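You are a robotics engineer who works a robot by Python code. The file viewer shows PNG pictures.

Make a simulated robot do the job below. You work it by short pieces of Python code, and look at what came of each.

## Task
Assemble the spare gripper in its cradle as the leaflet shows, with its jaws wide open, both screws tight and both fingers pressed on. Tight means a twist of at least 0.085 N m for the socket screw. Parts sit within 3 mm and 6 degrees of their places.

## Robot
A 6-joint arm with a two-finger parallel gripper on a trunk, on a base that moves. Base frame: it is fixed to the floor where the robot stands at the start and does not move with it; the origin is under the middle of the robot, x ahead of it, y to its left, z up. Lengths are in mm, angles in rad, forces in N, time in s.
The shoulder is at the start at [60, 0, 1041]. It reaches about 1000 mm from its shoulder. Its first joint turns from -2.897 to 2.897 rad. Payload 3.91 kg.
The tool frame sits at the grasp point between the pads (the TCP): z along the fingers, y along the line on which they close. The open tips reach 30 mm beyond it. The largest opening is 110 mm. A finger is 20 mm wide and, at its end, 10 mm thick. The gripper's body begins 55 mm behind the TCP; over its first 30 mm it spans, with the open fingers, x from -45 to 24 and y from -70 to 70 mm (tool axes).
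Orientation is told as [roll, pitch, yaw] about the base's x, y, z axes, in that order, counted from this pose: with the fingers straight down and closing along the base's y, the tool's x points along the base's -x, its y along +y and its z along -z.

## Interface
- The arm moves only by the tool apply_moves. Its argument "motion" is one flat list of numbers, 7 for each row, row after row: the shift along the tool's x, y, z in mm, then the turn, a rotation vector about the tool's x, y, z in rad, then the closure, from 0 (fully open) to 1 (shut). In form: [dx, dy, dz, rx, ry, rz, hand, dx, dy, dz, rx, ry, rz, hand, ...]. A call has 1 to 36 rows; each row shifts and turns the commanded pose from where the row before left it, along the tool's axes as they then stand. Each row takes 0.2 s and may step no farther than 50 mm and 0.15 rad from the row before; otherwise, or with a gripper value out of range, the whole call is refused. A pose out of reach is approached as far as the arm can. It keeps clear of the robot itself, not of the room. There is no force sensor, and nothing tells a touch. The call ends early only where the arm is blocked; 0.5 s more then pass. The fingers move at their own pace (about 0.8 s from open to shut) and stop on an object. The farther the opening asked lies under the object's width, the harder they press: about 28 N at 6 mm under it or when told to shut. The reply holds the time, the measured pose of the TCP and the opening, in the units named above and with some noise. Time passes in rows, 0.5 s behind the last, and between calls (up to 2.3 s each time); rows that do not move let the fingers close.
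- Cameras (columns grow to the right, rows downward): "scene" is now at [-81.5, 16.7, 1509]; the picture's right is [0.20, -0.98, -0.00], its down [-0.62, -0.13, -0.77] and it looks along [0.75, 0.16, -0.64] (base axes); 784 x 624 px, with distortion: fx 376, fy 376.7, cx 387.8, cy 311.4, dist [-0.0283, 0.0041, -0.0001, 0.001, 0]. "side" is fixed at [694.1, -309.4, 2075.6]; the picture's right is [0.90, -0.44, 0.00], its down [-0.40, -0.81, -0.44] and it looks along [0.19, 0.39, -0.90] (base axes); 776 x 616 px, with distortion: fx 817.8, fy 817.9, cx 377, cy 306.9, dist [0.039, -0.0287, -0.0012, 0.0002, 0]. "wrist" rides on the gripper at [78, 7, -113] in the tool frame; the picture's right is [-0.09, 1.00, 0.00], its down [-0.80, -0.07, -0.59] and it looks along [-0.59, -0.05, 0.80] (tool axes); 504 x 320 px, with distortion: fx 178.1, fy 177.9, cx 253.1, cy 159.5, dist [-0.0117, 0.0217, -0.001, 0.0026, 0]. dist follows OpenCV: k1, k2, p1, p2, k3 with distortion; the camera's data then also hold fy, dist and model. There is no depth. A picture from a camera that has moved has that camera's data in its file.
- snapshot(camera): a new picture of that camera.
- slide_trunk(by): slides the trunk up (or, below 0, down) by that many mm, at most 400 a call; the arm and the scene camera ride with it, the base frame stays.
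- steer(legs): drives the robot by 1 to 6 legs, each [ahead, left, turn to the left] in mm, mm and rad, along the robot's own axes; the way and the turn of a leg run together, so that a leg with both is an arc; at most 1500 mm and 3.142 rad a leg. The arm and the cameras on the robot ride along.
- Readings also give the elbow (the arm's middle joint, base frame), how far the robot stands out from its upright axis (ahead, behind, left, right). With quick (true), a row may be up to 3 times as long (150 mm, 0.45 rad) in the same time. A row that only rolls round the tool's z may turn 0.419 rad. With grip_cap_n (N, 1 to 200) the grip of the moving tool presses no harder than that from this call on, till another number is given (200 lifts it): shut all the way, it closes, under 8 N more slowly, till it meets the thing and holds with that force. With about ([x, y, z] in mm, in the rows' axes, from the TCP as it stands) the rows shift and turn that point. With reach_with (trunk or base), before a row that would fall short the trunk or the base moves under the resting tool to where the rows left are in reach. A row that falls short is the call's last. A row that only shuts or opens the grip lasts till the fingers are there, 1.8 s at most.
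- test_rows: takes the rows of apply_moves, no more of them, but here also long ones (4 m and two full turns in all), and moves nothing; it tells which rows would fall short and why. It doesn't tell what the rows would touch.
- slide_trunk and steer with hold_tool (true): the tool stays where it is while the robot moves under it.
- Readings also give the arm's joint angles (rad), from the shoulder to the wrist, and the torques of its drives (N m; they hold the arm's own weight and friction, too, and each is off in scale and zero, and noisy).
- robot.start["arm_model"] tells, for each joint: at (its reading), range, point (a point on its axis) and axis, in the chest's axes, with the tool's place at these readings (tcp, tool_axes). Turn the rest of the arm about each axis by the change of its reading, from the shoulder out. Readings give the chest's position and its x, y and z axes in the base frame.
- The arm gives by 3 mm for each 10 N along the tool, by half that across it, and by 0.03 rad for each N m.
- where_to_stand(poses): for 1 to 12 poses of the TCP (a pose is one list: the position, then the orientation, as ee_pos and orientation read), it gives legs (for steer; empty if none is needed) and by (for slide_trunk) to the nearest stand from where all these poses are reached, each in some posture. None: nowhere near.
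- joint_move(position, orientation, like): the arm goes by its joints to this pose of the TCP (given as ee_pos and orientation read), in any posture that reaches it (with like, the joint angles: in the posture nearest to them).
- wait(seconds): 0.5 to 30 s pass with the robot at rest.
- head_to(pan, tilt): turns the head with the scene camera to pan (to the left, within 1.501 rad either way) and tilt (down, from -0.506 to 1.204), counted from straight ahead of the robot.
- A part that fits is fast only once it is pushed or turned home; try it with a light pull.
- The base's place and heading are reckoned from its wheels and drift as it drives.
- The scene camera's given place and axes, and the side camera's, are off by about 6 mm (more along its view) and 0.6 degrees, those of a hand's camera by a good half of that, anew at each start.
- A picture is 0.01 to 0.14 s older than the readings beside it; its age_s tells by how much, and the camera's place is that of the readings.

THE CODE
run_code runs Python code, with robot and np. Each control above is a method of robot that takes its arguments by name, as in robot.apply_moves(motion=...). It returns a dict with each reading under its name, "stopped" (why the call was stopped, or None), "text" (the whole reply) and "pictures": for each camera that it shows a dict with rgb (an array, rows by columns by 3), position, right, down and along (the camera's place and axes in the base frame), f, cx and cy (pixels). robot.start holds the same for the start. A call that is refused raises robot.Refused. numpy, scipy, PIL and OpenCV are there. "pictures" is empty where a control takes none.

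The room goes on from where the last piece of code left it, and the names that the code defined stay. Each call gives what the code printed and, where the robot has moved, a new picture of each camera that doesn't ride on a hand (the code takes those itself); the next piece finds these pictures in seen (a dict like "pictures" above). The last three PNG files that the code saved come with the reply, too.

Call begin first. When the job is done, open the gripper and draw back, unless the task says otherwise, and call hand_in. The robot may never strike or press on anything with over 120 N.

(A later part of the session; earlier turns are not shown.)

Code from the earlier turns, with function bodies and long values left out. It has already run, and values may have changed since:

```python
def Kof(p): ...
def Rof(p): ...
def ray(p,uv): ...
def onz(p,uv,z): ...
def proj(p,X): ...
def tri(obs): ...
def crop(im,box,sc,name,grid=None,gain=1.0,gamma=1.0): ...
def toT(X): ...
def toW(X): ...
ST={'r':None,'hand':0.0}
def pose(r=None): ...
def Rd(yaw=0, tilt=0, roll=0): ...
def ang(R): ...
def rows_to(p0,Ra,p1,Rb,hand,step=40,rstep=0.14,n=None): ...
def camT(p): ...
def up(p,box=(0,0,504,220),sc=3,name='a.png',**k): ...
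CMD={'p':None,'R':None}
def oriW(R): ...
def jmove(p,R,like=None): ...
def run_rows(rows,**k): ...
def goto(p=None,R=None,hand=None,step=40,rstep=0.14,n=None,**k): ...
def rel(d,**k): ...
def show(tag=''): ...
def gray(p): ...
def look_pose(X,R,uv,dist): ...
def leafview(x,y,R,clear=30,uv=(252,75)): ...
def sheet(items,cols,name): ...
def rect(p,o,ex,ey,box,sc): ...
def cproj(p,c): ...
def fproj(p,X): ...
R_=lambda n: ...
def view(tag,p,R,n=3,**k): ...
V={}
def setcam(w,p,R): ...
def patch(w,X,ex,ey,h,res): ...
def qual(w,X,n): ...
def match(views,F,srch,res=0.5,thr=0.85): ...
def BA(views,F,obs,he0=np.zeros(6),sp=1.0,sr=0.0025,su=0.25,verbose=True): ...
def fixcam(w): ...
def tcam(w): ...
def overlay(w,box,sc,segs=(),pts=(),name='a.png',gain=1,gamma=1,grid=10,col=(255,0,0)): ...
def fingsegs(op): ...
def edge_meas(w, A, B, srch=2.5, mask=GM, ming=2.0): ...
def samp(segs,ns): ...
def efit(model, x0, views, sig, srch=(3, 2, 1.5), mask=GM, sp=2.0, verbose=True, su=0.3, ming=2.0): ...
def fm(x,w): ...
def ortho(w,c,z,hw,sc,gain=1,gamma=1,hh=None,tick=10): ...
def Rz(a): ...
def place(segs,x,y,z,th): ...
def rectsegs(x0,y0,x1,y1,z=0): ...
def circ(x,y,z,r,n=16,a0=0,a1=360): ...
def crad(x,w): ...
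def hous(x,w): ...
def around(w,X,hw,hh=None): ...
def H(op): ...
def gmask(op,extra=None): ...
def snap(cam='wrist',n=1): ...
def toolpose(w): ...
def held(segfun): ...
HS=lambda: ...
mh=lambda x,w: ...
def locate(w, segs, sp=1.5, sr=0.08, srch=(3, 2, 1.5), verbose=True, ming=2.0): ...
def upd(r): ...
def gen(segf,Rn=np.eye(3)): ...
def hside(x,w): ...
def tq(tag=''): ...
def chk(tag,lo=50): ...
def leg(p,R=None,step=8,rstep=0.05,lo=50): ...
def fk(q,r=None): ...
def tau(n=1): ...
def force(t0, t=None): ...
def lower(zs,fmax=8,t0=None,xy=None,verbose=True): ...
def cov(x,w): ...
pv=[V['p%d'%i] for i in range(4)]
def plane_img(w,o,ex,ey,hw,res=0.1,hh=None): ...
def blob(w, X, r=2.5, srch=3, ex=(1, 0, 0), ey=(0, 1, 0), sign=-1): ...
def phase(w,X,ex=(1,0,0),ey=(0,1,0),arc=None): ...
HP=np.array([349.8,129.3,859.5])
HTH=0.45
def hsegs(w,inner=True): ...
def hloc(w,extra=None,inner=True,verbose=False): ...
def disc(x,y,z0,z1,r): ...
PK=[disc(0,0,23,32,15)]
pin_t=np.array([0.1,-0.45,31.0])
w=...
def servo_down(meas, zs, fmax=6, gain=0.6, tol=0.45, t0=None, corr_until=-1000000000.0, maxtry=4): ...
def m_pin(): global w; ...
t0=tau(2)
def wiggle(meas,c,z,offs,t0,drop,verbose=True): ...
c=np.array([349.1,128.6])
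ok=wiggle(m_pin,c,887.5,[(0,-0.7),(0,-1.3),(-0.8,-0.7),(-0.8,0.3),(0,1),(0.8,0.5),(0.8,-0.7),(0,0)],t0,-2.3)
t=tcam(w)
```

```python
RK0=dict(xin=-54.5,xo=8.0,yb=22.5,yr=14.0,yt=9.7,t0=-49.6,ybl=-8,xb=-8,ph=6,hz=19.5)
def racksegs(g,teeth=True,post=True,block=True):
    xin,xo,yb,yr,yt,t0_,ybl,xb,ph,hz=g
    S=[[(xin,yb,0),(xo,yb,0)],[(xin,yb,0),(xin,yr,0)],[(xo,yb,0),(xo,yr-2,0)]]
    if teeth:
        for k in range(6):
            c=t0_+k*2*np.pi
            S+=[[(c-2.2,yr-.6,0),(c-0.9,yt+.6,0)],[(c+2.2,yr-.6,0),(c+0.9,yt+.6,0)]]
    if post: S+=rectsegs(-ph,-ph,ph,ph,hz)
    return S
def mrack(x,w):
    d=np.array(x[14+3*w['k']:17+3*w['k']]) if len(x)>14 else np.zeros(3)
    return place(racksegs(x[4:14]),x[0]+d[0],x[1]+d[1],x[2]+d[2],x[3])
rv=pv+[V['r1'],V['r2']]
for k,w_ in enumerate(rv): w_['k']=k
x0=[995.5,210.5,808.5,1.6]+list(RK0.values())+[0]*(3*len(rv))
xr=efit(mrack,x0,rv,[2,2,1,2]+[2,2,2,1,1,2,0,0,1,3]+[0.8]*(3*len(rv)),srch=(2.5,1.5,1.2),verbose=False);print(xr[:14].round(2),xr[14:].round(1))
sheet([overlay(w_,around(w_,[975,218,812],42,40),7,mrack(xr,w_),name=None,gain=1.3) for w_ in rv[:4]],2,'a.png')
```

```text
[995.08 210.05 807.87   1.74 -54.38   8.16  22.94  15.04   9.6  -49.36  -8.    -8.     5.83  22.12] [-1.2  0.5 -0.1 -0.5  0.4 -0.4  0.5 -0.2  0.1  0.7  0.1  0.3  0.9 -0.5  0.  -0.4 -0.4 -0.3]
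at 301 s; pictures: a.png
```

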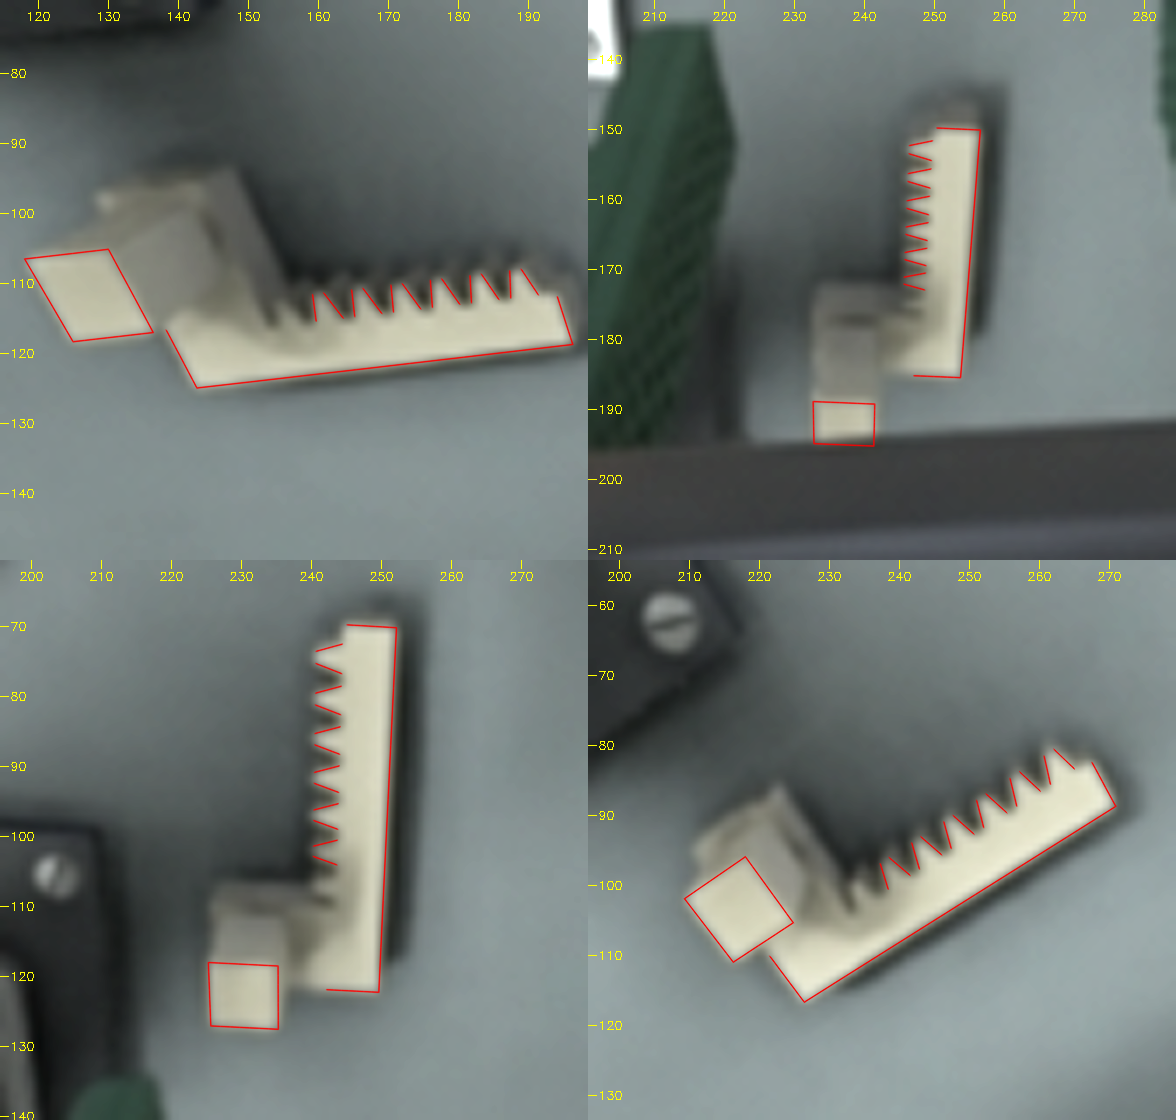

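```python
RG=xr[4:14].copy(); RB=xr[:4].copy()
goto([349.5,129.4,879.8],step=3); goto(hand=H(36)); upd(robot.wait(seconds=0.5)); goto([349.5,129.4,900],step=5)
def pin_phase(w):
    return phase(w,HP+[0,0,-1])-HTH
ws=[]
for tag,p,R in [('g0',[349.8,150,915],Rd(0)),('g1',[375,129,915],Rd(-85))]:
    w=view(tag,p,R,hand=H(60),step=15);hloc(w);print(pin_phase(w));ws.append(w)
sheet([ortho(w,HP[:2],858.5,75,8,hh=35) for w in ws],1,'a.png')
```

```text
g0 cmd [349.8 150.  915. ] [ 0. -0.  0.] err [-1.5  0.6 -2.1] [-0.06  0.17 -0.17] open 60.2 q [-0.248, 0.642, 0.0, 1.74, 0.003, 0.759, 0.276] t 305.6
7.676875017799193
g1 cmd [375. 129. 915.] [-85.  -0.   0.] err [-1.2  0.1 -0.2] [0.11 0.01 0.09] open 60.2 q [-0.206, 0.604, 0.0, 1.817, -0.003, 0.719, 1.719] t 308.8
7.37294848651003
at 309 s; pictures: scene, side, a.png
```

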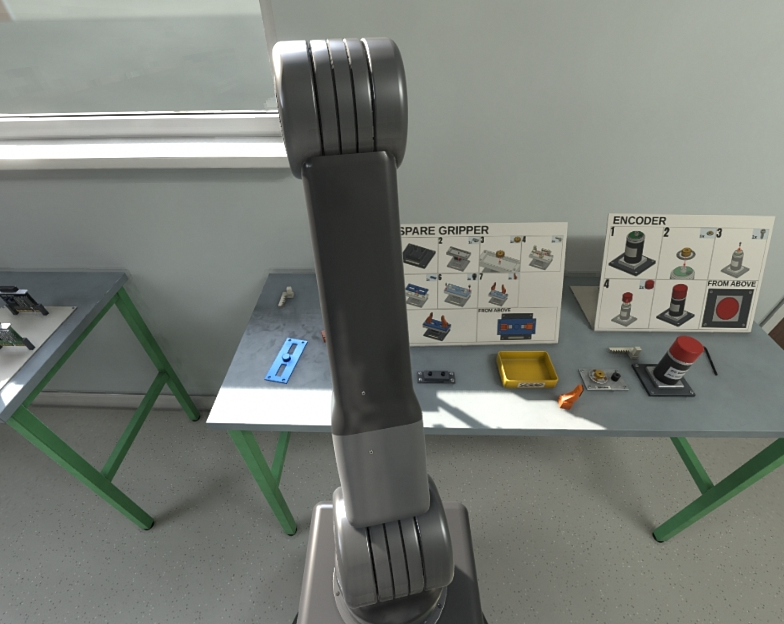

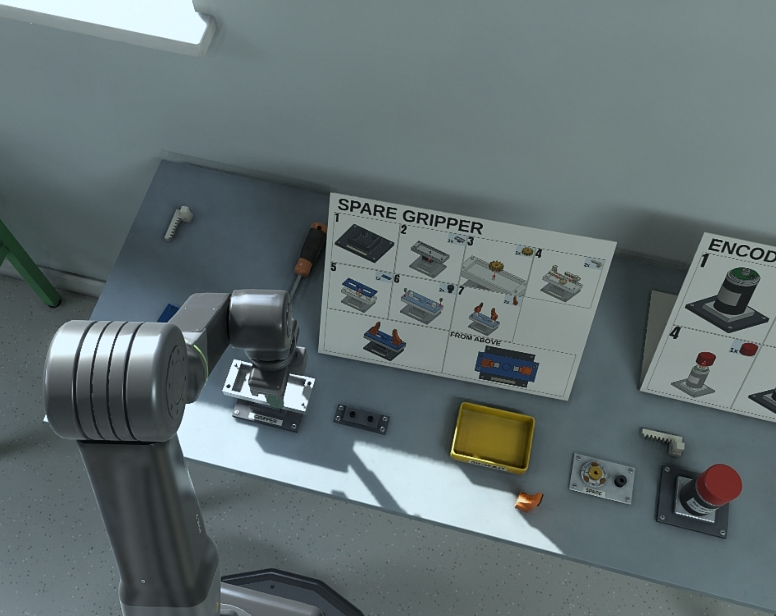

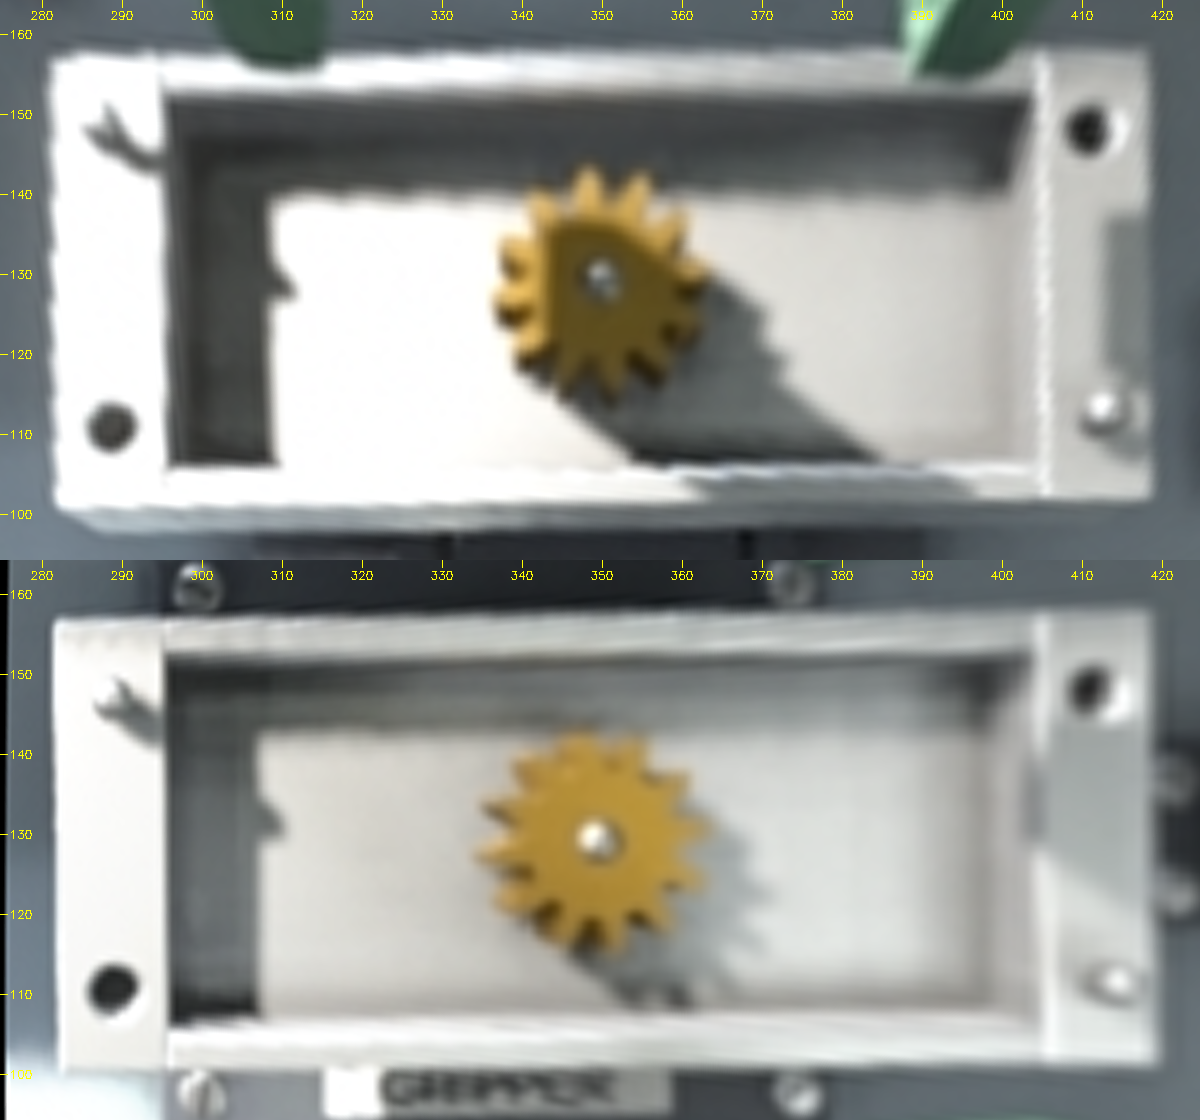

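```python
def mrk(x,w): return place(racksegs(RG),*x[:4])
goto([420,130,960],Rd(0),hand=H(36)); goto([800,190,960]); goto([960,225,930],Rd(1.7),step=25)
jmove([990,215,905],Rd(1.7),like=ST['r']['joint angles'])
w=view('rb0',[995,210,880],Rd(1.7),step=8)
x=efit(mrk,RB,[w],[2,2,2,2]);p,R=toolpose(w);print(p,x[:3]-p)
overlay(w,(150,60,350,200),6,mrk(x,w),gain=1.3)
sc=snap('scene',3);crop(sc['rgb'],(590,230,740,410),6,'b.png',10)
```

```text
rb0 cmd [995. 210. 880.] [ 1.7 -0.   0. ] err [1.8 0.9 0.4] [-0.06  0.23 -0.33] open 36.2 q [0.822, 1.37, 0.0, 0.307, 0.002, 1.464, -0.817] t 319.0
fit [994.81 209.65 808.19   1.79] sd [0.18 0.51 0.87 0.44] n 54 med 0.08
[996.429 210.918 880.147] [ -1.618  -1.266 -71.961]
at 319 s; pictures: scene, side, a.png, b.png
```

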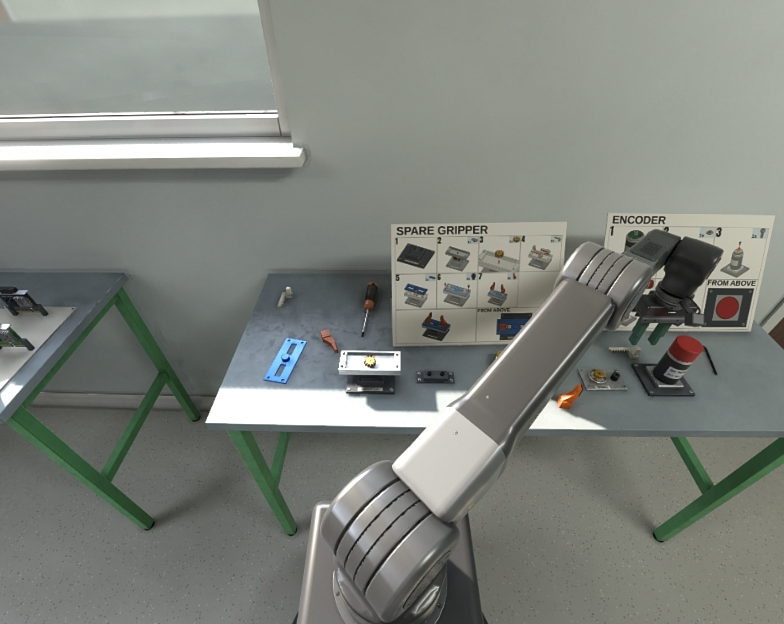

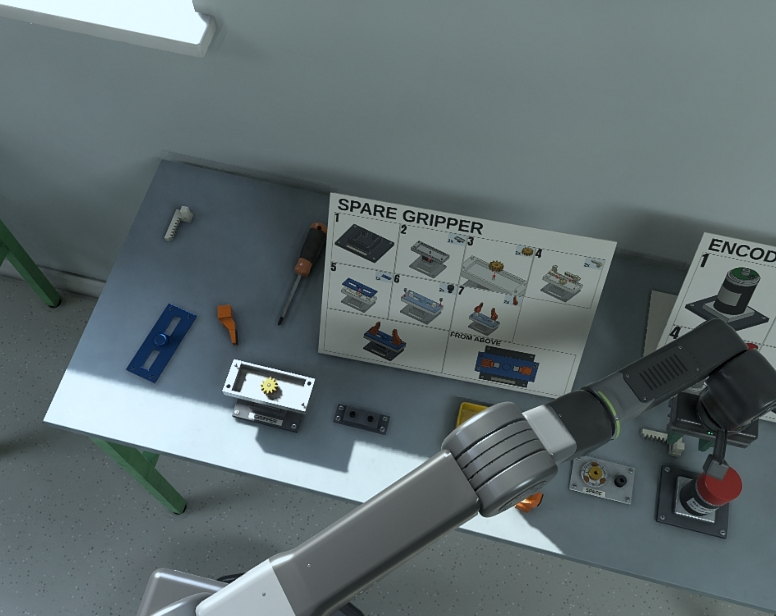

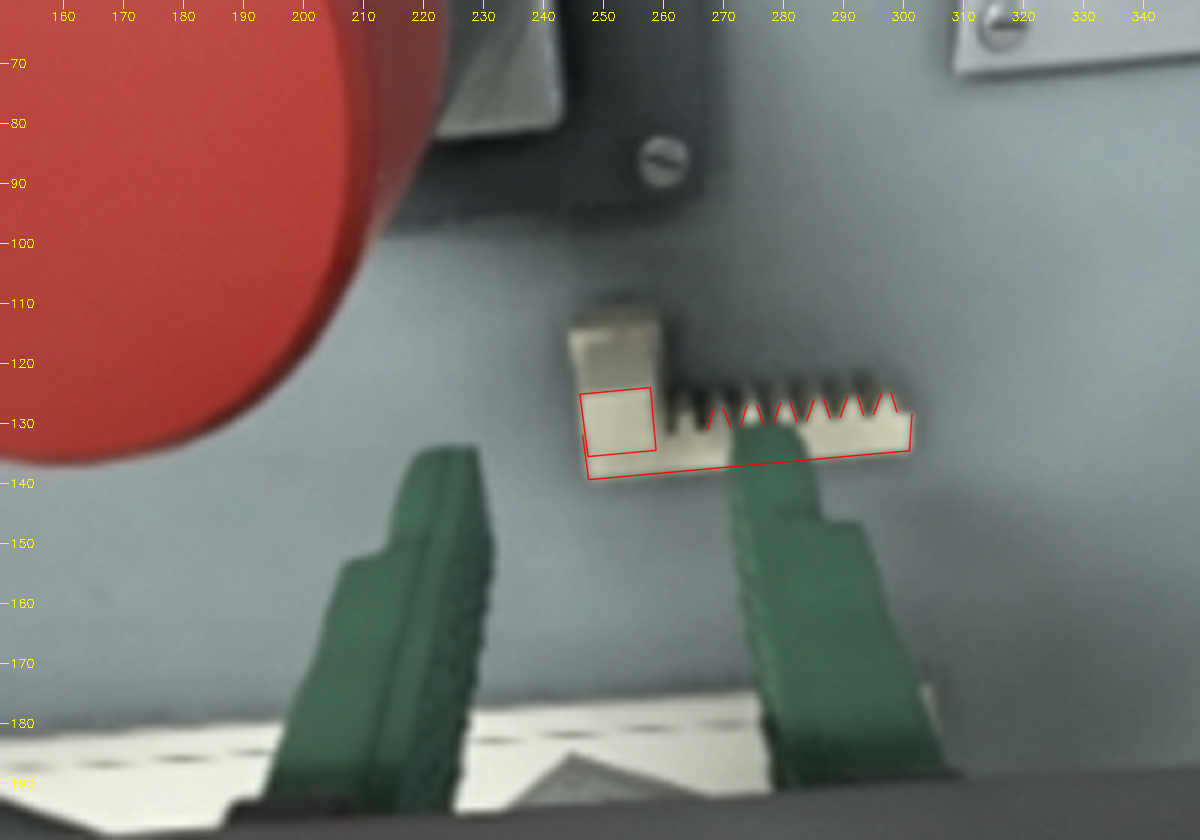

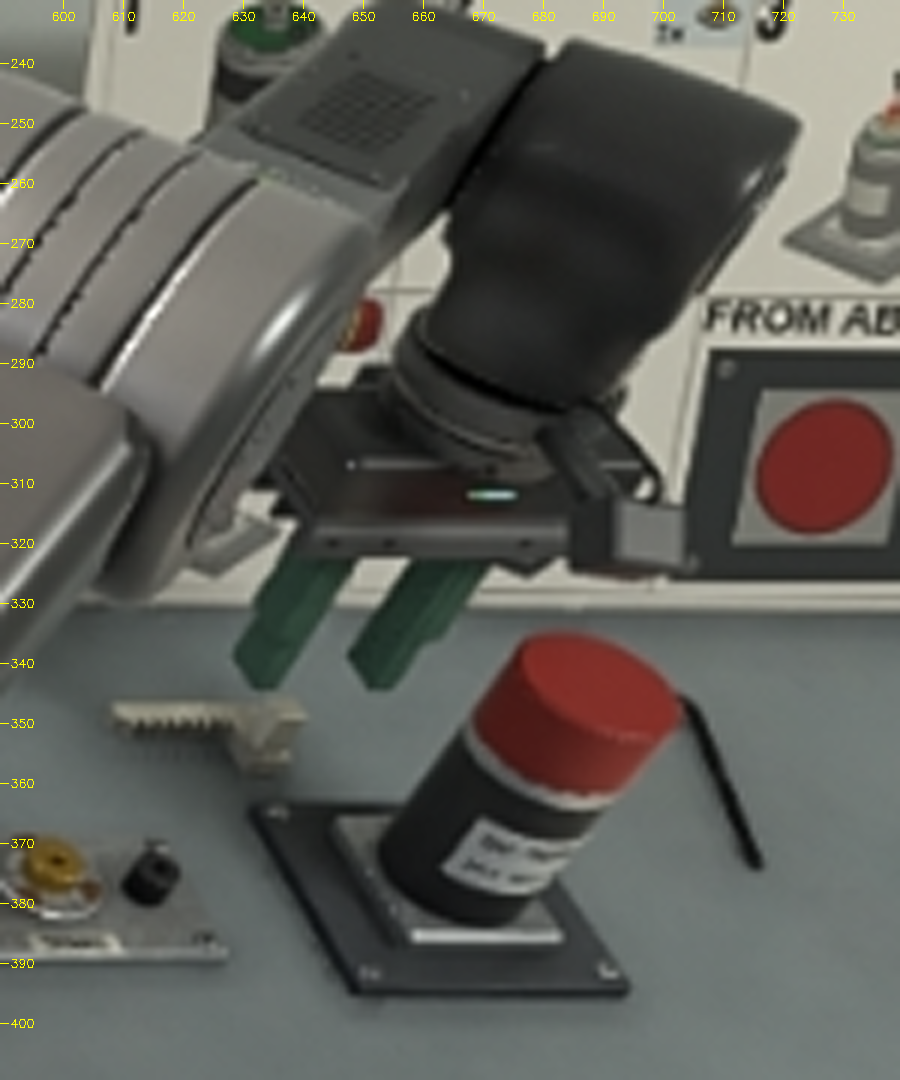

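```python
def m_rb():
    global w,xq
    w=snap();xq=efit(mrk,RB,[w],[2,2,1,1],verbose=False);p,R=toolpose(w);return p+R@np.array([0,-0.45,30])-xq[:3]
goto([994,209.3,866],hand=H(26),step=5); t0=tau()
servo_down(m_rb,[858,850,845,843],t0=t0,fmax=5,tol=0.6)
def grip(f=20,f0=6):
    goto(hand=1.0,grip_cap_n=f0); upd(robot.wait(seconds=0.5)); a=ST['r']['opening']
    if f>f0: goto(hand=1.0,grip_cap_n=f); upd(robot.wait(seconds=0.5))
    print('grip',a,ST['r']['opening'])
grip(22)
Rn_r=Rd(0).T
mrh=lambda x,w:held(lambda:racksegs(RG))(x,w,Rn_r)
w0=snap(n=3);xt=efit(mrh,[0,-0.4,35,0,0,0],[tcam(w0)],[2,2,1.5,.3,.3,1])
rel([0,0,10],step=4);upd(robot.wait(seconds=0.5));tq()
w=snap(n=3);xt=efit(mrh,xt,[tcam(w)],[2,2,1.5,.3,.3,1])
overlay(tcam(w),(215,110,335,190),10,mrh(xt,w),gain=1.3)
```

```text
cmd [993.4 210.2 858. ] e [-0.16 -0.72 20.01] F [ 0.1 -0.3  0.3] op 26.2 k 1
cmd [994.3 209.8 850. ] e [-0.08  0.18 12.15] F [ 0.3 -0.2  0.1] op 26.2 k 1
cmd [994.4 209.7 845. ] e [-0.08 -0.08  5.34] F [-0.3 -0.3  0.3] op 26.2 k 0
cmd [994.4 209.7 843. ] e [-0.17  0.18  3.39] F [-0.1 -0.2  0.2] op 26.2 k 0
grip 11.4 11.4
fit [-0.25 -0.08 34.94 -0.03  0.01  0.45] sd [0.91 0.36 1.19 0.29 0.29 0.56] n 34 med 0.09
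 open 11.4 tq [0.4, -35.48, 0.34, -8.79, -0.88, 0.05, -0.15] t 328.8
fit [ 0.05 -0.06 34.81 -0.06  0.03  0.71] sd [0.86 0.36 1.18 0.29 0.29 0.55] n 34 med 0.1
at 329 s; pictures: scene, side, a.png
```

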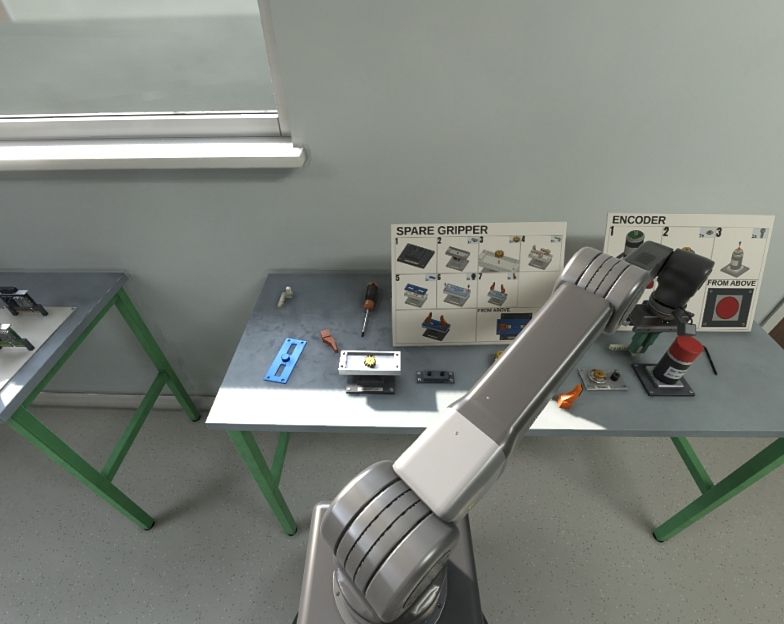

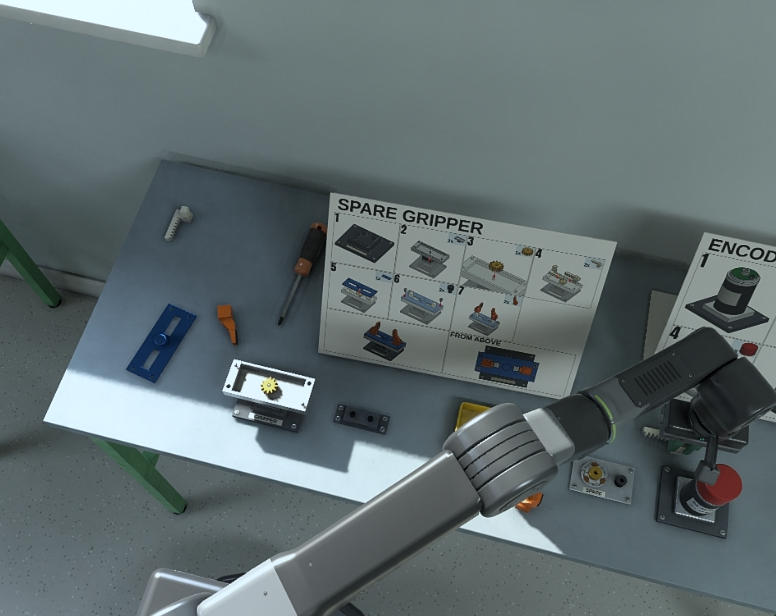

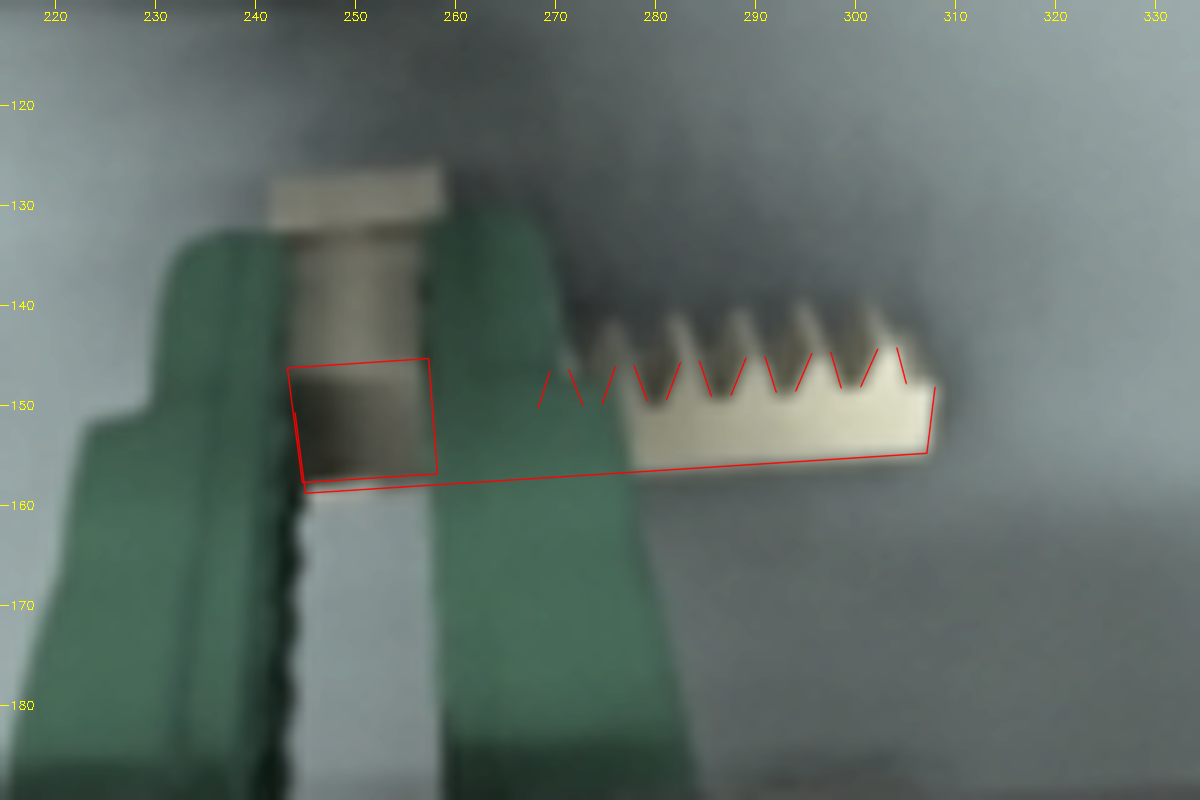

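```python
IMS=[]
leg([985,212,885],step=8,lo=8); leg([900,200,900],step=12,lo=8); leg([700,160,905],step=15,lo=8); leg([500,135,915],step=15,lo=8); leg([394.5,129.5,918],step=12,lo=8)
jmove([394.2,129.3,912],Rd(0.8),like=ST['r']['joint angles']); upd(robot.wait(seconds=0.5))
def box(x0,x1,y0,y1,z0,z1): return np.array([[a,b,c] for a in(x0,x1) for b in(y0,y1) for c in(z0,z1)],float)
RKM=[box(-23.5,-9,-9,55.5,34,44),box(-23,8.5,-8.5,8.5,12,44)]
w=snap(n=3);xt=efit(mrh,xt,[tcam(w)],[2,2,0.5,.3,.3,1]);p,R=hloc(w,RKM,verbose=True);print(p,ang(R))
overlay(w,(190,70,400,190),7,hsegs(w),[HP])
```

```text
[985. 212. 885.] open 11.4 tq [0.24, -34.62, 0.38, -9.23, -0.92, 0.17, -0.14] t 330.2
[900. 200. 900.] open 11.4 tq [0.41, -31.24, 0.41, -8.34, -0.76, 0.11, -0.17] t 332.2
[700. 160. 905.] open 11.4 tq [0.2, -24.21, 0.39, -6.6, -0.6, 0.14, -0.19] t 335.4
[500. 135. 915.] open 11.4 tq [0.24, -19.24, 0.3, -5.37, -0.49, 0.16, -0.2] t 338.6
[394. 130. 918.] open 11.4 tq [0.57, -18.41, 0.31, -4.75, -0.51, 0.01, -0.15] t 341.4
fit [-0.96 -0.04 34.72 -0.03  0.06 -0.17] sd [0.42 0.25 0.48 0.29 0.28 0.49] n 36 med 0.12
fit [-0.52  0.73 -0.24 -0.    0.03 -0.11] sd [0.25 0.21 0.4  0.14 0.14 0.1 ] n 134 med 0.07
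[395.044 130.539 911.894] [ 0.935 -0.175 -0.265]
at 343 s; pictures: scene, side, a.png
```

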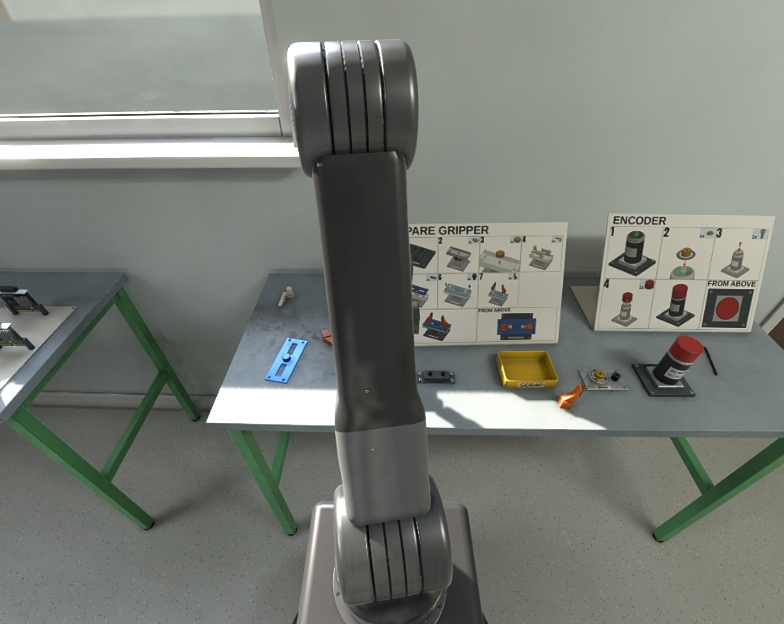

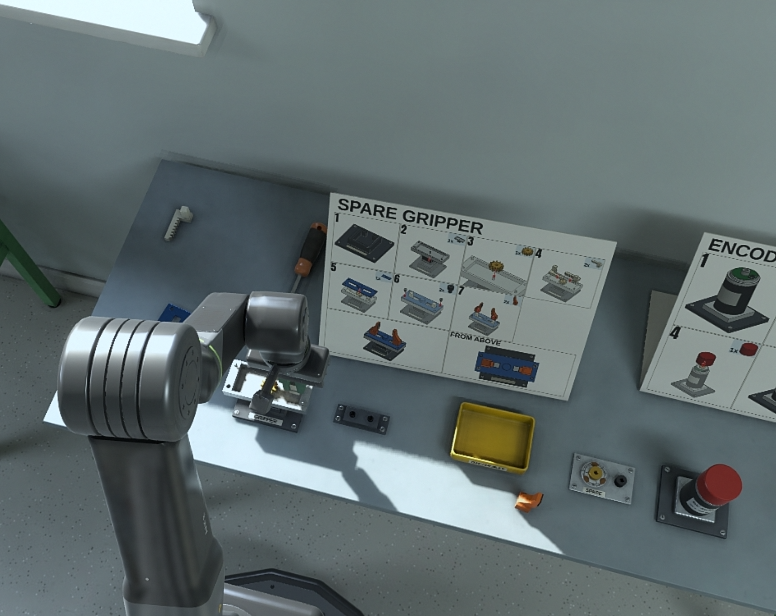

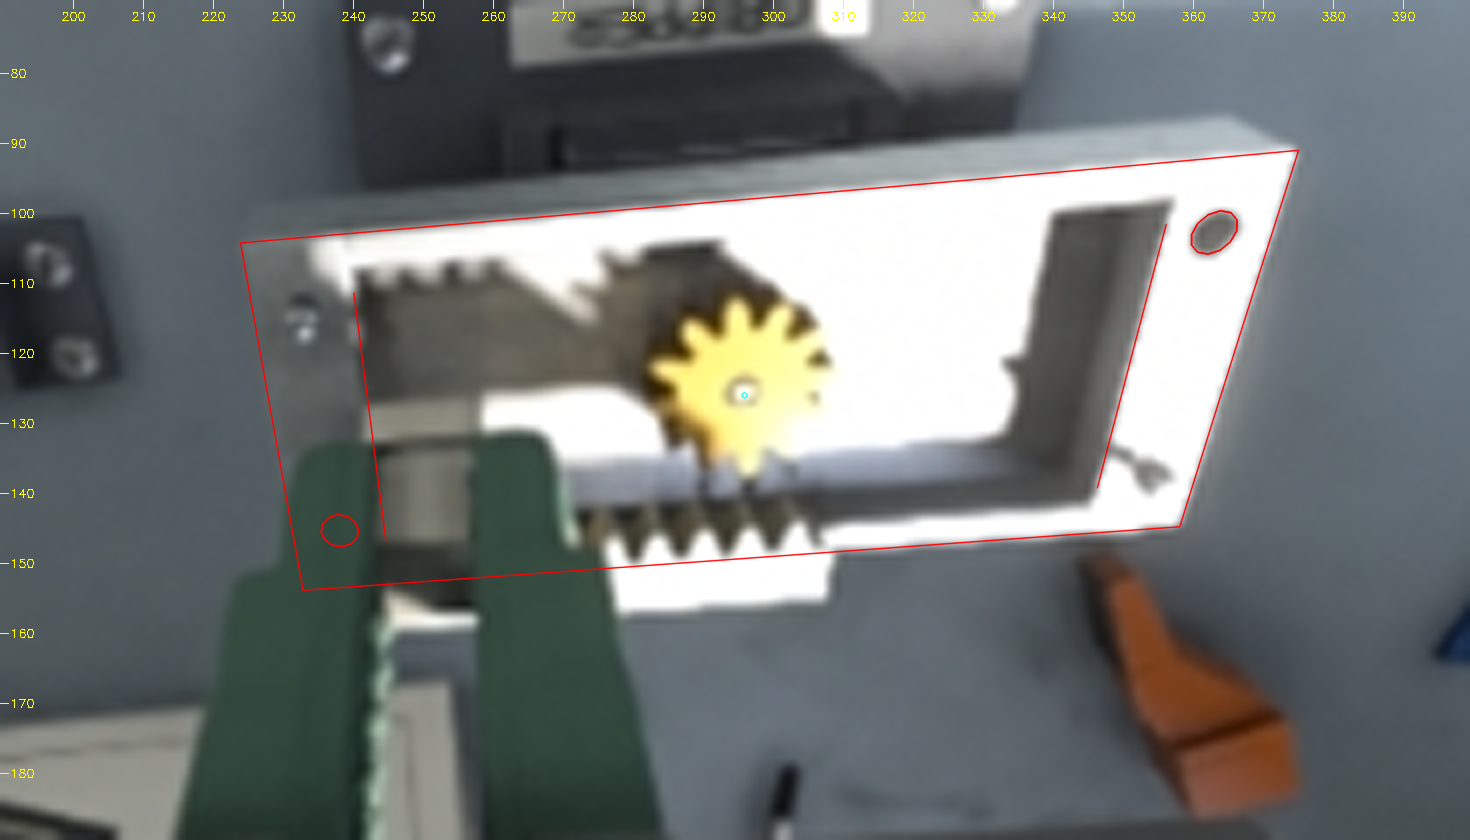

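```python
rk_t=np.array([-0.3,-0.07,43.5]);rk_T=HP+Rz(HTH)@np.array([44.65,-0.1,0])
def m_rk():
    global w
    w=snap();p,R=hloc(w,RKM);return p+R@rk_t-rk_T
goto([393.6,128.5,909],Rd(0.65),step=3);t0=tau(2)
servo_down(m_rk,np.arange(907,889,-1.),t0=t0,corr_until=-2.5,fmax=3.5)
overlay(w,(190,70,400,190),7,hsegs(w),[HP])
```

```text
cmd [393.8 128.7 907. ] e [-0.05  0.14  3.92] F [-0.3 -0.3  1. ] op 11.4 k 1
cmd [393.9 128.7 906. ] e [-0.34  0.17  1.81] F [-0.1 -0.2  0.5] op 11.4 k 0
cmd [394.1 128.6 905. ] e [0.47 0.05 1.24] F [-0.3 -0.3  1.2] op 11.4 k 0
cmd [393.5 129.1 904. ] e [ 0.35 -0.36  0.02] F [-0.2 -0.2  0.5] op 11.4 k 1
cmd [393.3 129.3 903. ] e [-0.3  -0.04  0.5 ] F [-0.3  0.3  0.3] op 11.4 k 0
cmd [394.2 127.6 902. ] e [-0.1   0.57 -1.4 ] F [-0.3 -0.   0.3] op 11.4 k 4
cmd [393.7 127.6 901. ] e [-0.25 -0.67 -2.53] F [-0.2 -0.2  1.2] op 11.4 k 1
cmd [393.7 127.6 900. ] e [ 0.69 -0.84 -2.7 ] F [-0.5  0.1  1. ] op 11.4 k 0
cmd [393.7 127.6 899. ] e [ 0.55 -0.79 -3.92] F [-0.1 -0.   1.2] op 11.4 k 0
cmd [393.7 127.6 898. ] e [ 0.45 -0.95 -4.35] F [-0.5  1.8 -0.2] op 11.4 k 0
cmd [393.7 127.6 897. ] e [ 1.07 -0.88 -4.94] F [-1.   0.7  1. ] op 11.4 k 0
cmd [393.7 127.6 896. ] e [ 1.1  -0.14 -5.79] F [-0.1  0.  -0. ] op 11.4 k 0
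cmd [393.7 127.6 895. ] e [-0.58  0.14 -8.16] F [-0.1  0.1  0.3] op 11.4 k 0
cmd [393.7 127.6 894. ] e [ 0.31 -0.27 -9.19] F [-0.7 -0.2  1.4] op 11.4 k 0
cmd [393.7 127.6 893. ] e [  0.31  -0.42 -10.08] F [0.1 0.  0.4] op 11.4 k 0
cmd [393.7 127.6 892. ] e [ -0.01   0.27 -11.22] F [ 0.3 -0.1  1.5] op 11.4 k 0
cmd [393.7 127.6 891. ] e [  0.02   0.25 -11.25] F [ 0.5 -0.2  6.9] op 11.4 k 0
at 356 s; pictures: scene, side, a.png
```

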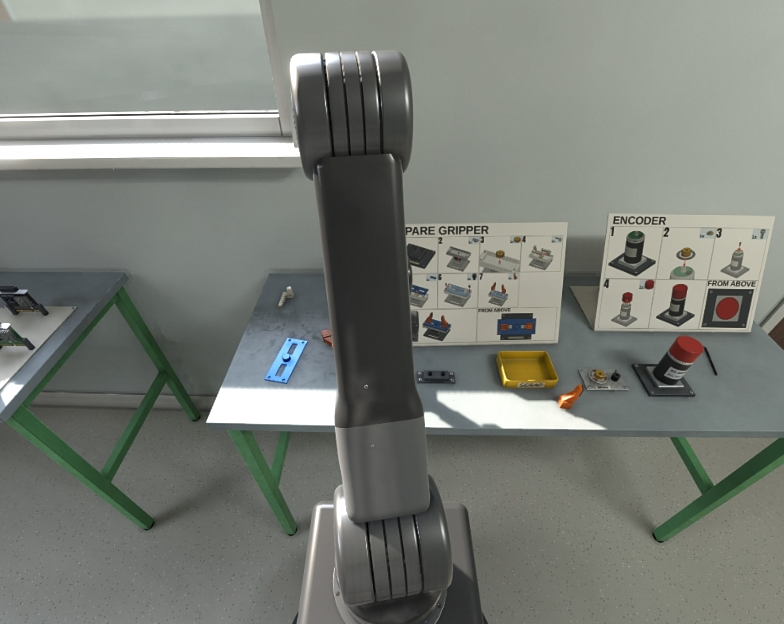

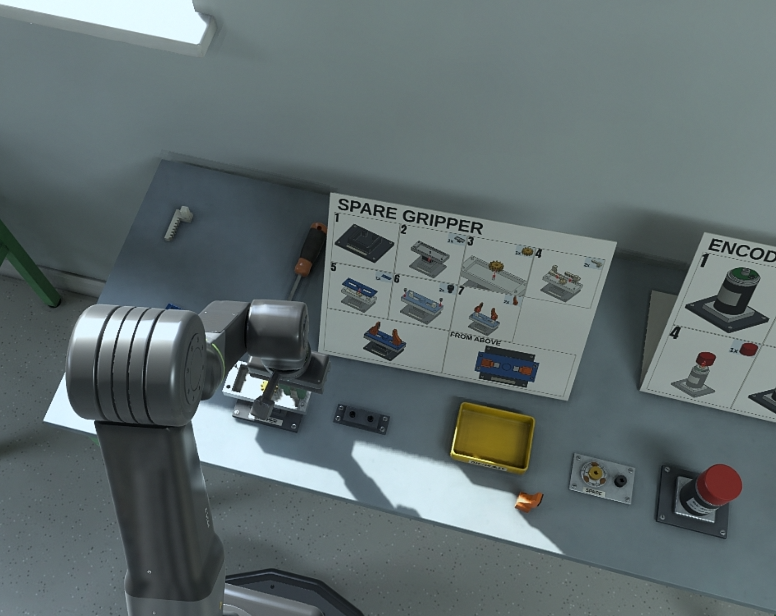

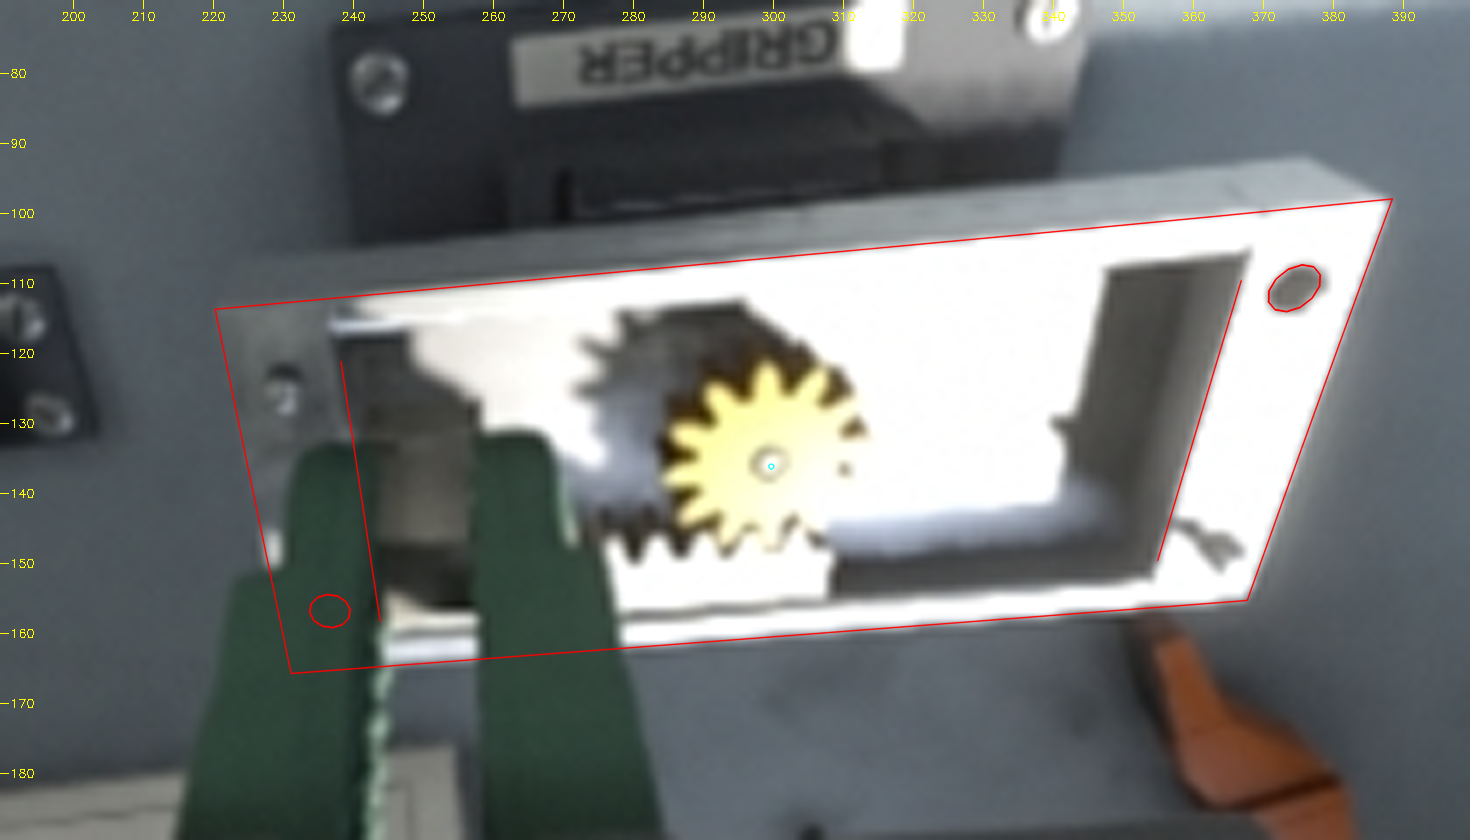

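```python
goto([393.7,127.6,892.3],step=3); goto(hand=H(24)); upd(robot.wait(seconds=0.5)); goto([393.7,127.6,925],step=6)
w=view('g2',[360,150,925],Rd(0),hand=H(60),step=15);hloc(w);print(pin_phase(w));g2=w
xB=efit(mrk,[394.5,129.6,858.3,0.45],[w],[2,2,0.5,1]);print((xB[:3]-HP)@Rz(HTH))
a=ortho(w,HP[:2],858.5,75,8,hh=35)
goto([250,200,950],Rd(-45));goto([100,380,930],Rd(-90))
print(onz(V['l3'],(337,103),808),onz(V['l3'],(327,119),830))
sheet([a],1,'a.png')
view('ra0',[95,400,900],Rd(-90),hand=H(36),step=15)
sheet([ortho(w_,(80,400),808,40,6,hh=50,gain=1.3) for w_ in (V['l3'],V['l5'],V['h0'],V['ra0'])],4,'b.png')
```

```text
g2 cmd [360. 150. 925.] [-0. -0.  0.] err [1.2 1.3 1.7] [ 0.17  0.   -0.  ] open 60.0 q [-0.222, 0.613, 0.0, 1.74, 0.0, 0.784, 0.25] t 360.6
7.10107334732638
fit [394.   129.25 858.21   0.52] sd [0.15 0.25 0.43 0.35] n 75 med 0.15
[44.196 -0.4   -1.29 ]
[ 80.96 402.42 808.  ] [ 99.181 413.002 830.   ]
ra0 cmd [ 95. 400. 900.] [-90.  -0.   0.] err [1.3 1.1 1.3] [-0.17 -0.06 -0.01] open 36.4 q [-0.485, 1.271, 0.0, 0.461, 0.0, 1.41, 2.086] t 366.2
at 366 s; pictures: scene, side, a.png, b.png
```

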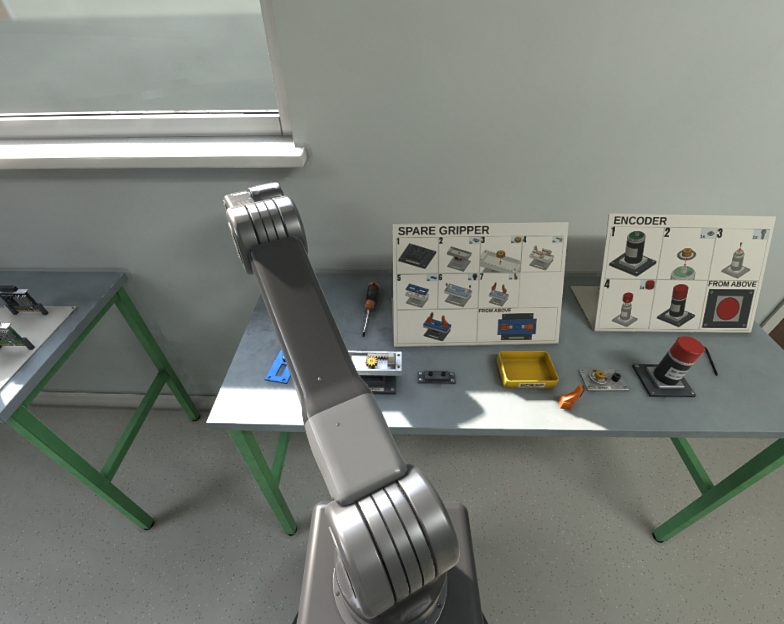

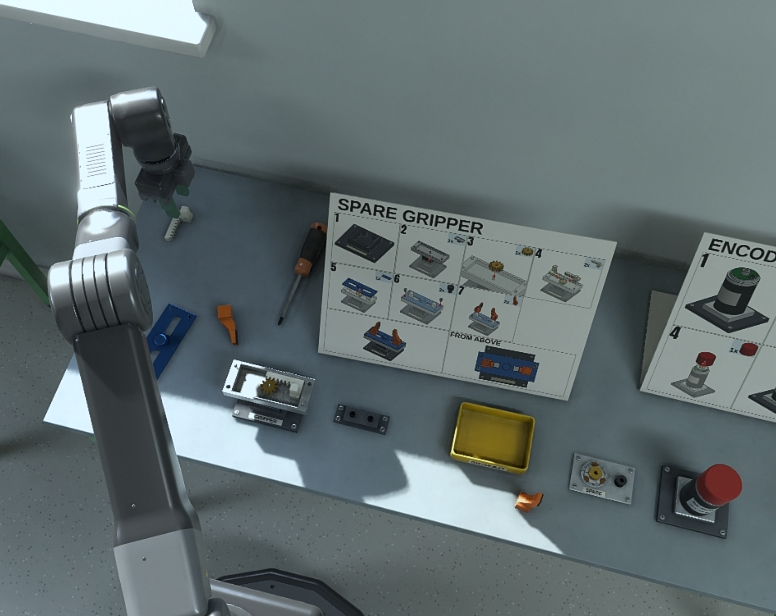

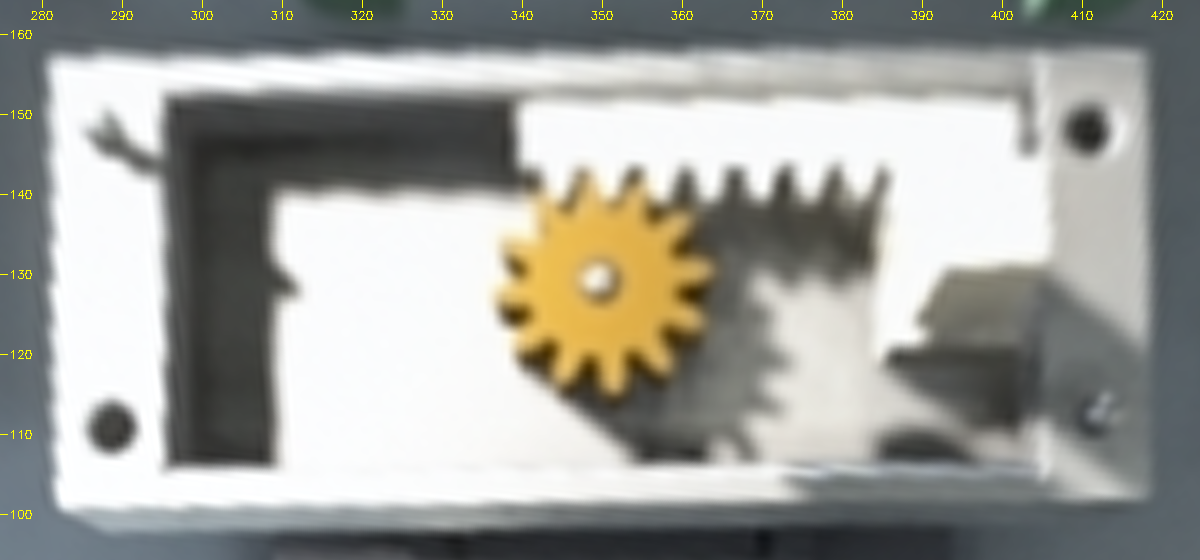

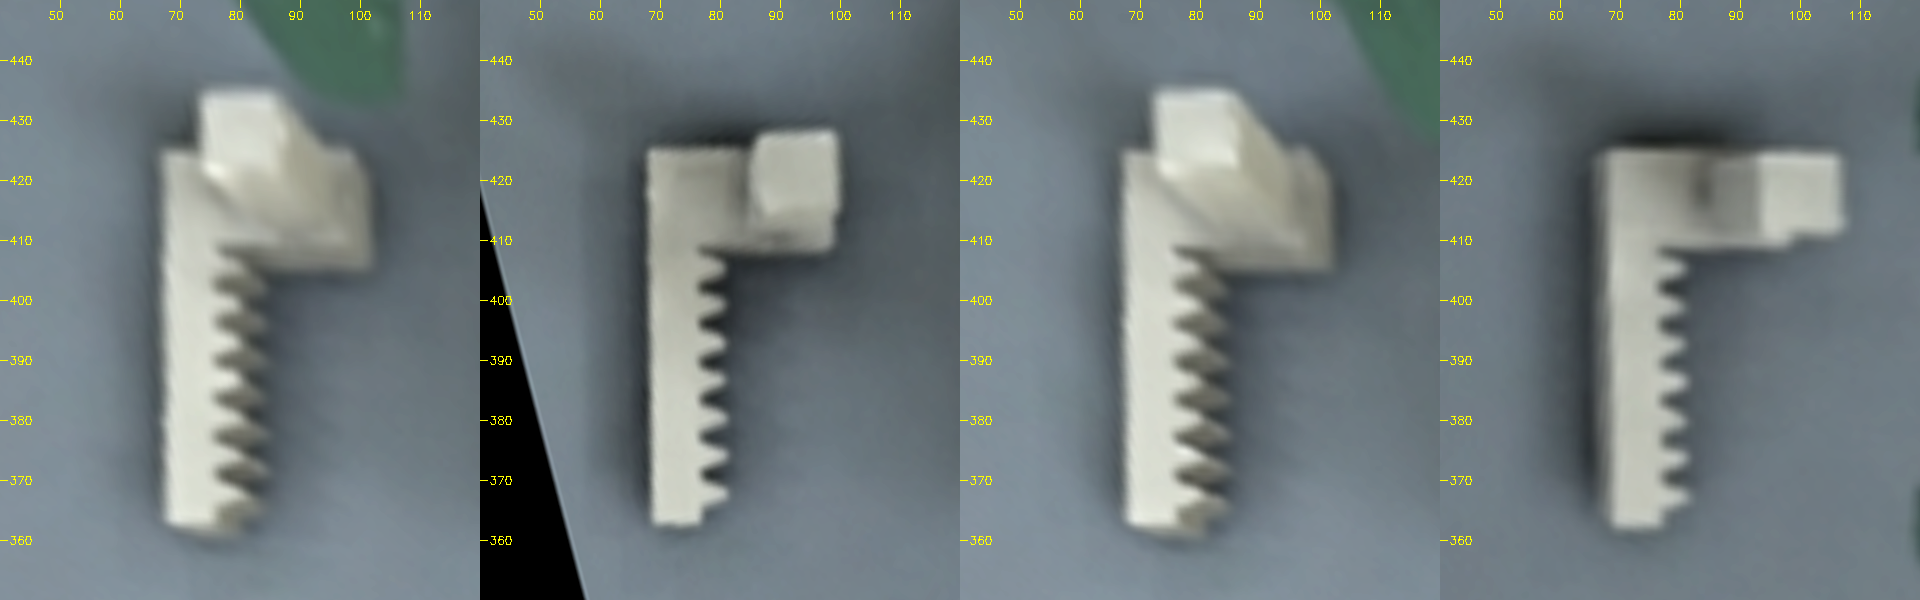

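```python
RA=efit(mrk,[90.8,417,808,90.5],[V['l3'],V['l5'],V['h0'],V['ra0']],[2,2,1,2])
RB_old=RB;RB=RA
jmove([RA[0],RA[1],880],Rd(RA[3]-180),like=ST['r']['joint angles'])
goto([RA[0],RA[1],866],hand=H(26),step=5); t0=tau()
servo_down(m_rb,[858,850,846,844],t0=t0,fmax=5,tol=0.6)
grip(22)
Rn_r=Rd(0).T@Rz(180)
w0=snap(n=3);xt=efit(mrh,[0,-0.4,35,0,0,0],[tcam(w0)],[2,2,1.5,.3,.3,1])
rel([0,0,10],step=4);upd(robot.wait(seconds=0.5));tq()
w=snap(n=3);xt=efit(mrh,xt,[tcam(w)],[2,2,1.5,.3,.3,1])
overlay(tcam(w),(215,90,335,170),10,mrh(xt,w),gain=1.3)
```

```text
fit [ 90.65 417.11 808.86  90.83] sd [0.09 0.07 0.15 0.19] n 314 med 0.17
cmd [ 91.  416.8 858. ] e [ 0.6  -0.27 20.37] F [ 0.6  0.6 -0.6] op 26.3 k 0
cmd [ 89.7 417.1 850. ] e [-0.51  0.28 12.49] F [ 0.5  0.8 -0.7] op 26.3 k 2
cmd [ 90.1 416.9 846. ] e [0.65 0.15 6.91] F [ 0.7  0.4 -1.2] op 26.3 k 0
cmd [ 89.7 416.8 844. ] e [-0.75  0.36  5.62] F [ 0.5  0.5 -0.8] op 26.3 k 0
grip 11.6 10.9
fit [ 0.01 -0.17 34.7   0.    0.04 -0.19] sd [0.34 0.23 0.67 0.29 0.3  0.35] n 73 med 0.11
 open 10.9 tq [0.42, -35.51, 0.44, -8.86, -0.85, 0.03, -0.14] t 379.8
fit [-0.21 -0.31 34.86 -0.    0.06  0.08] sd [0.37 0.23 0.67 0.29 0.29 0.38] n 73 med 0.13
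at 380 s; pictures: scene, side, a.png
```

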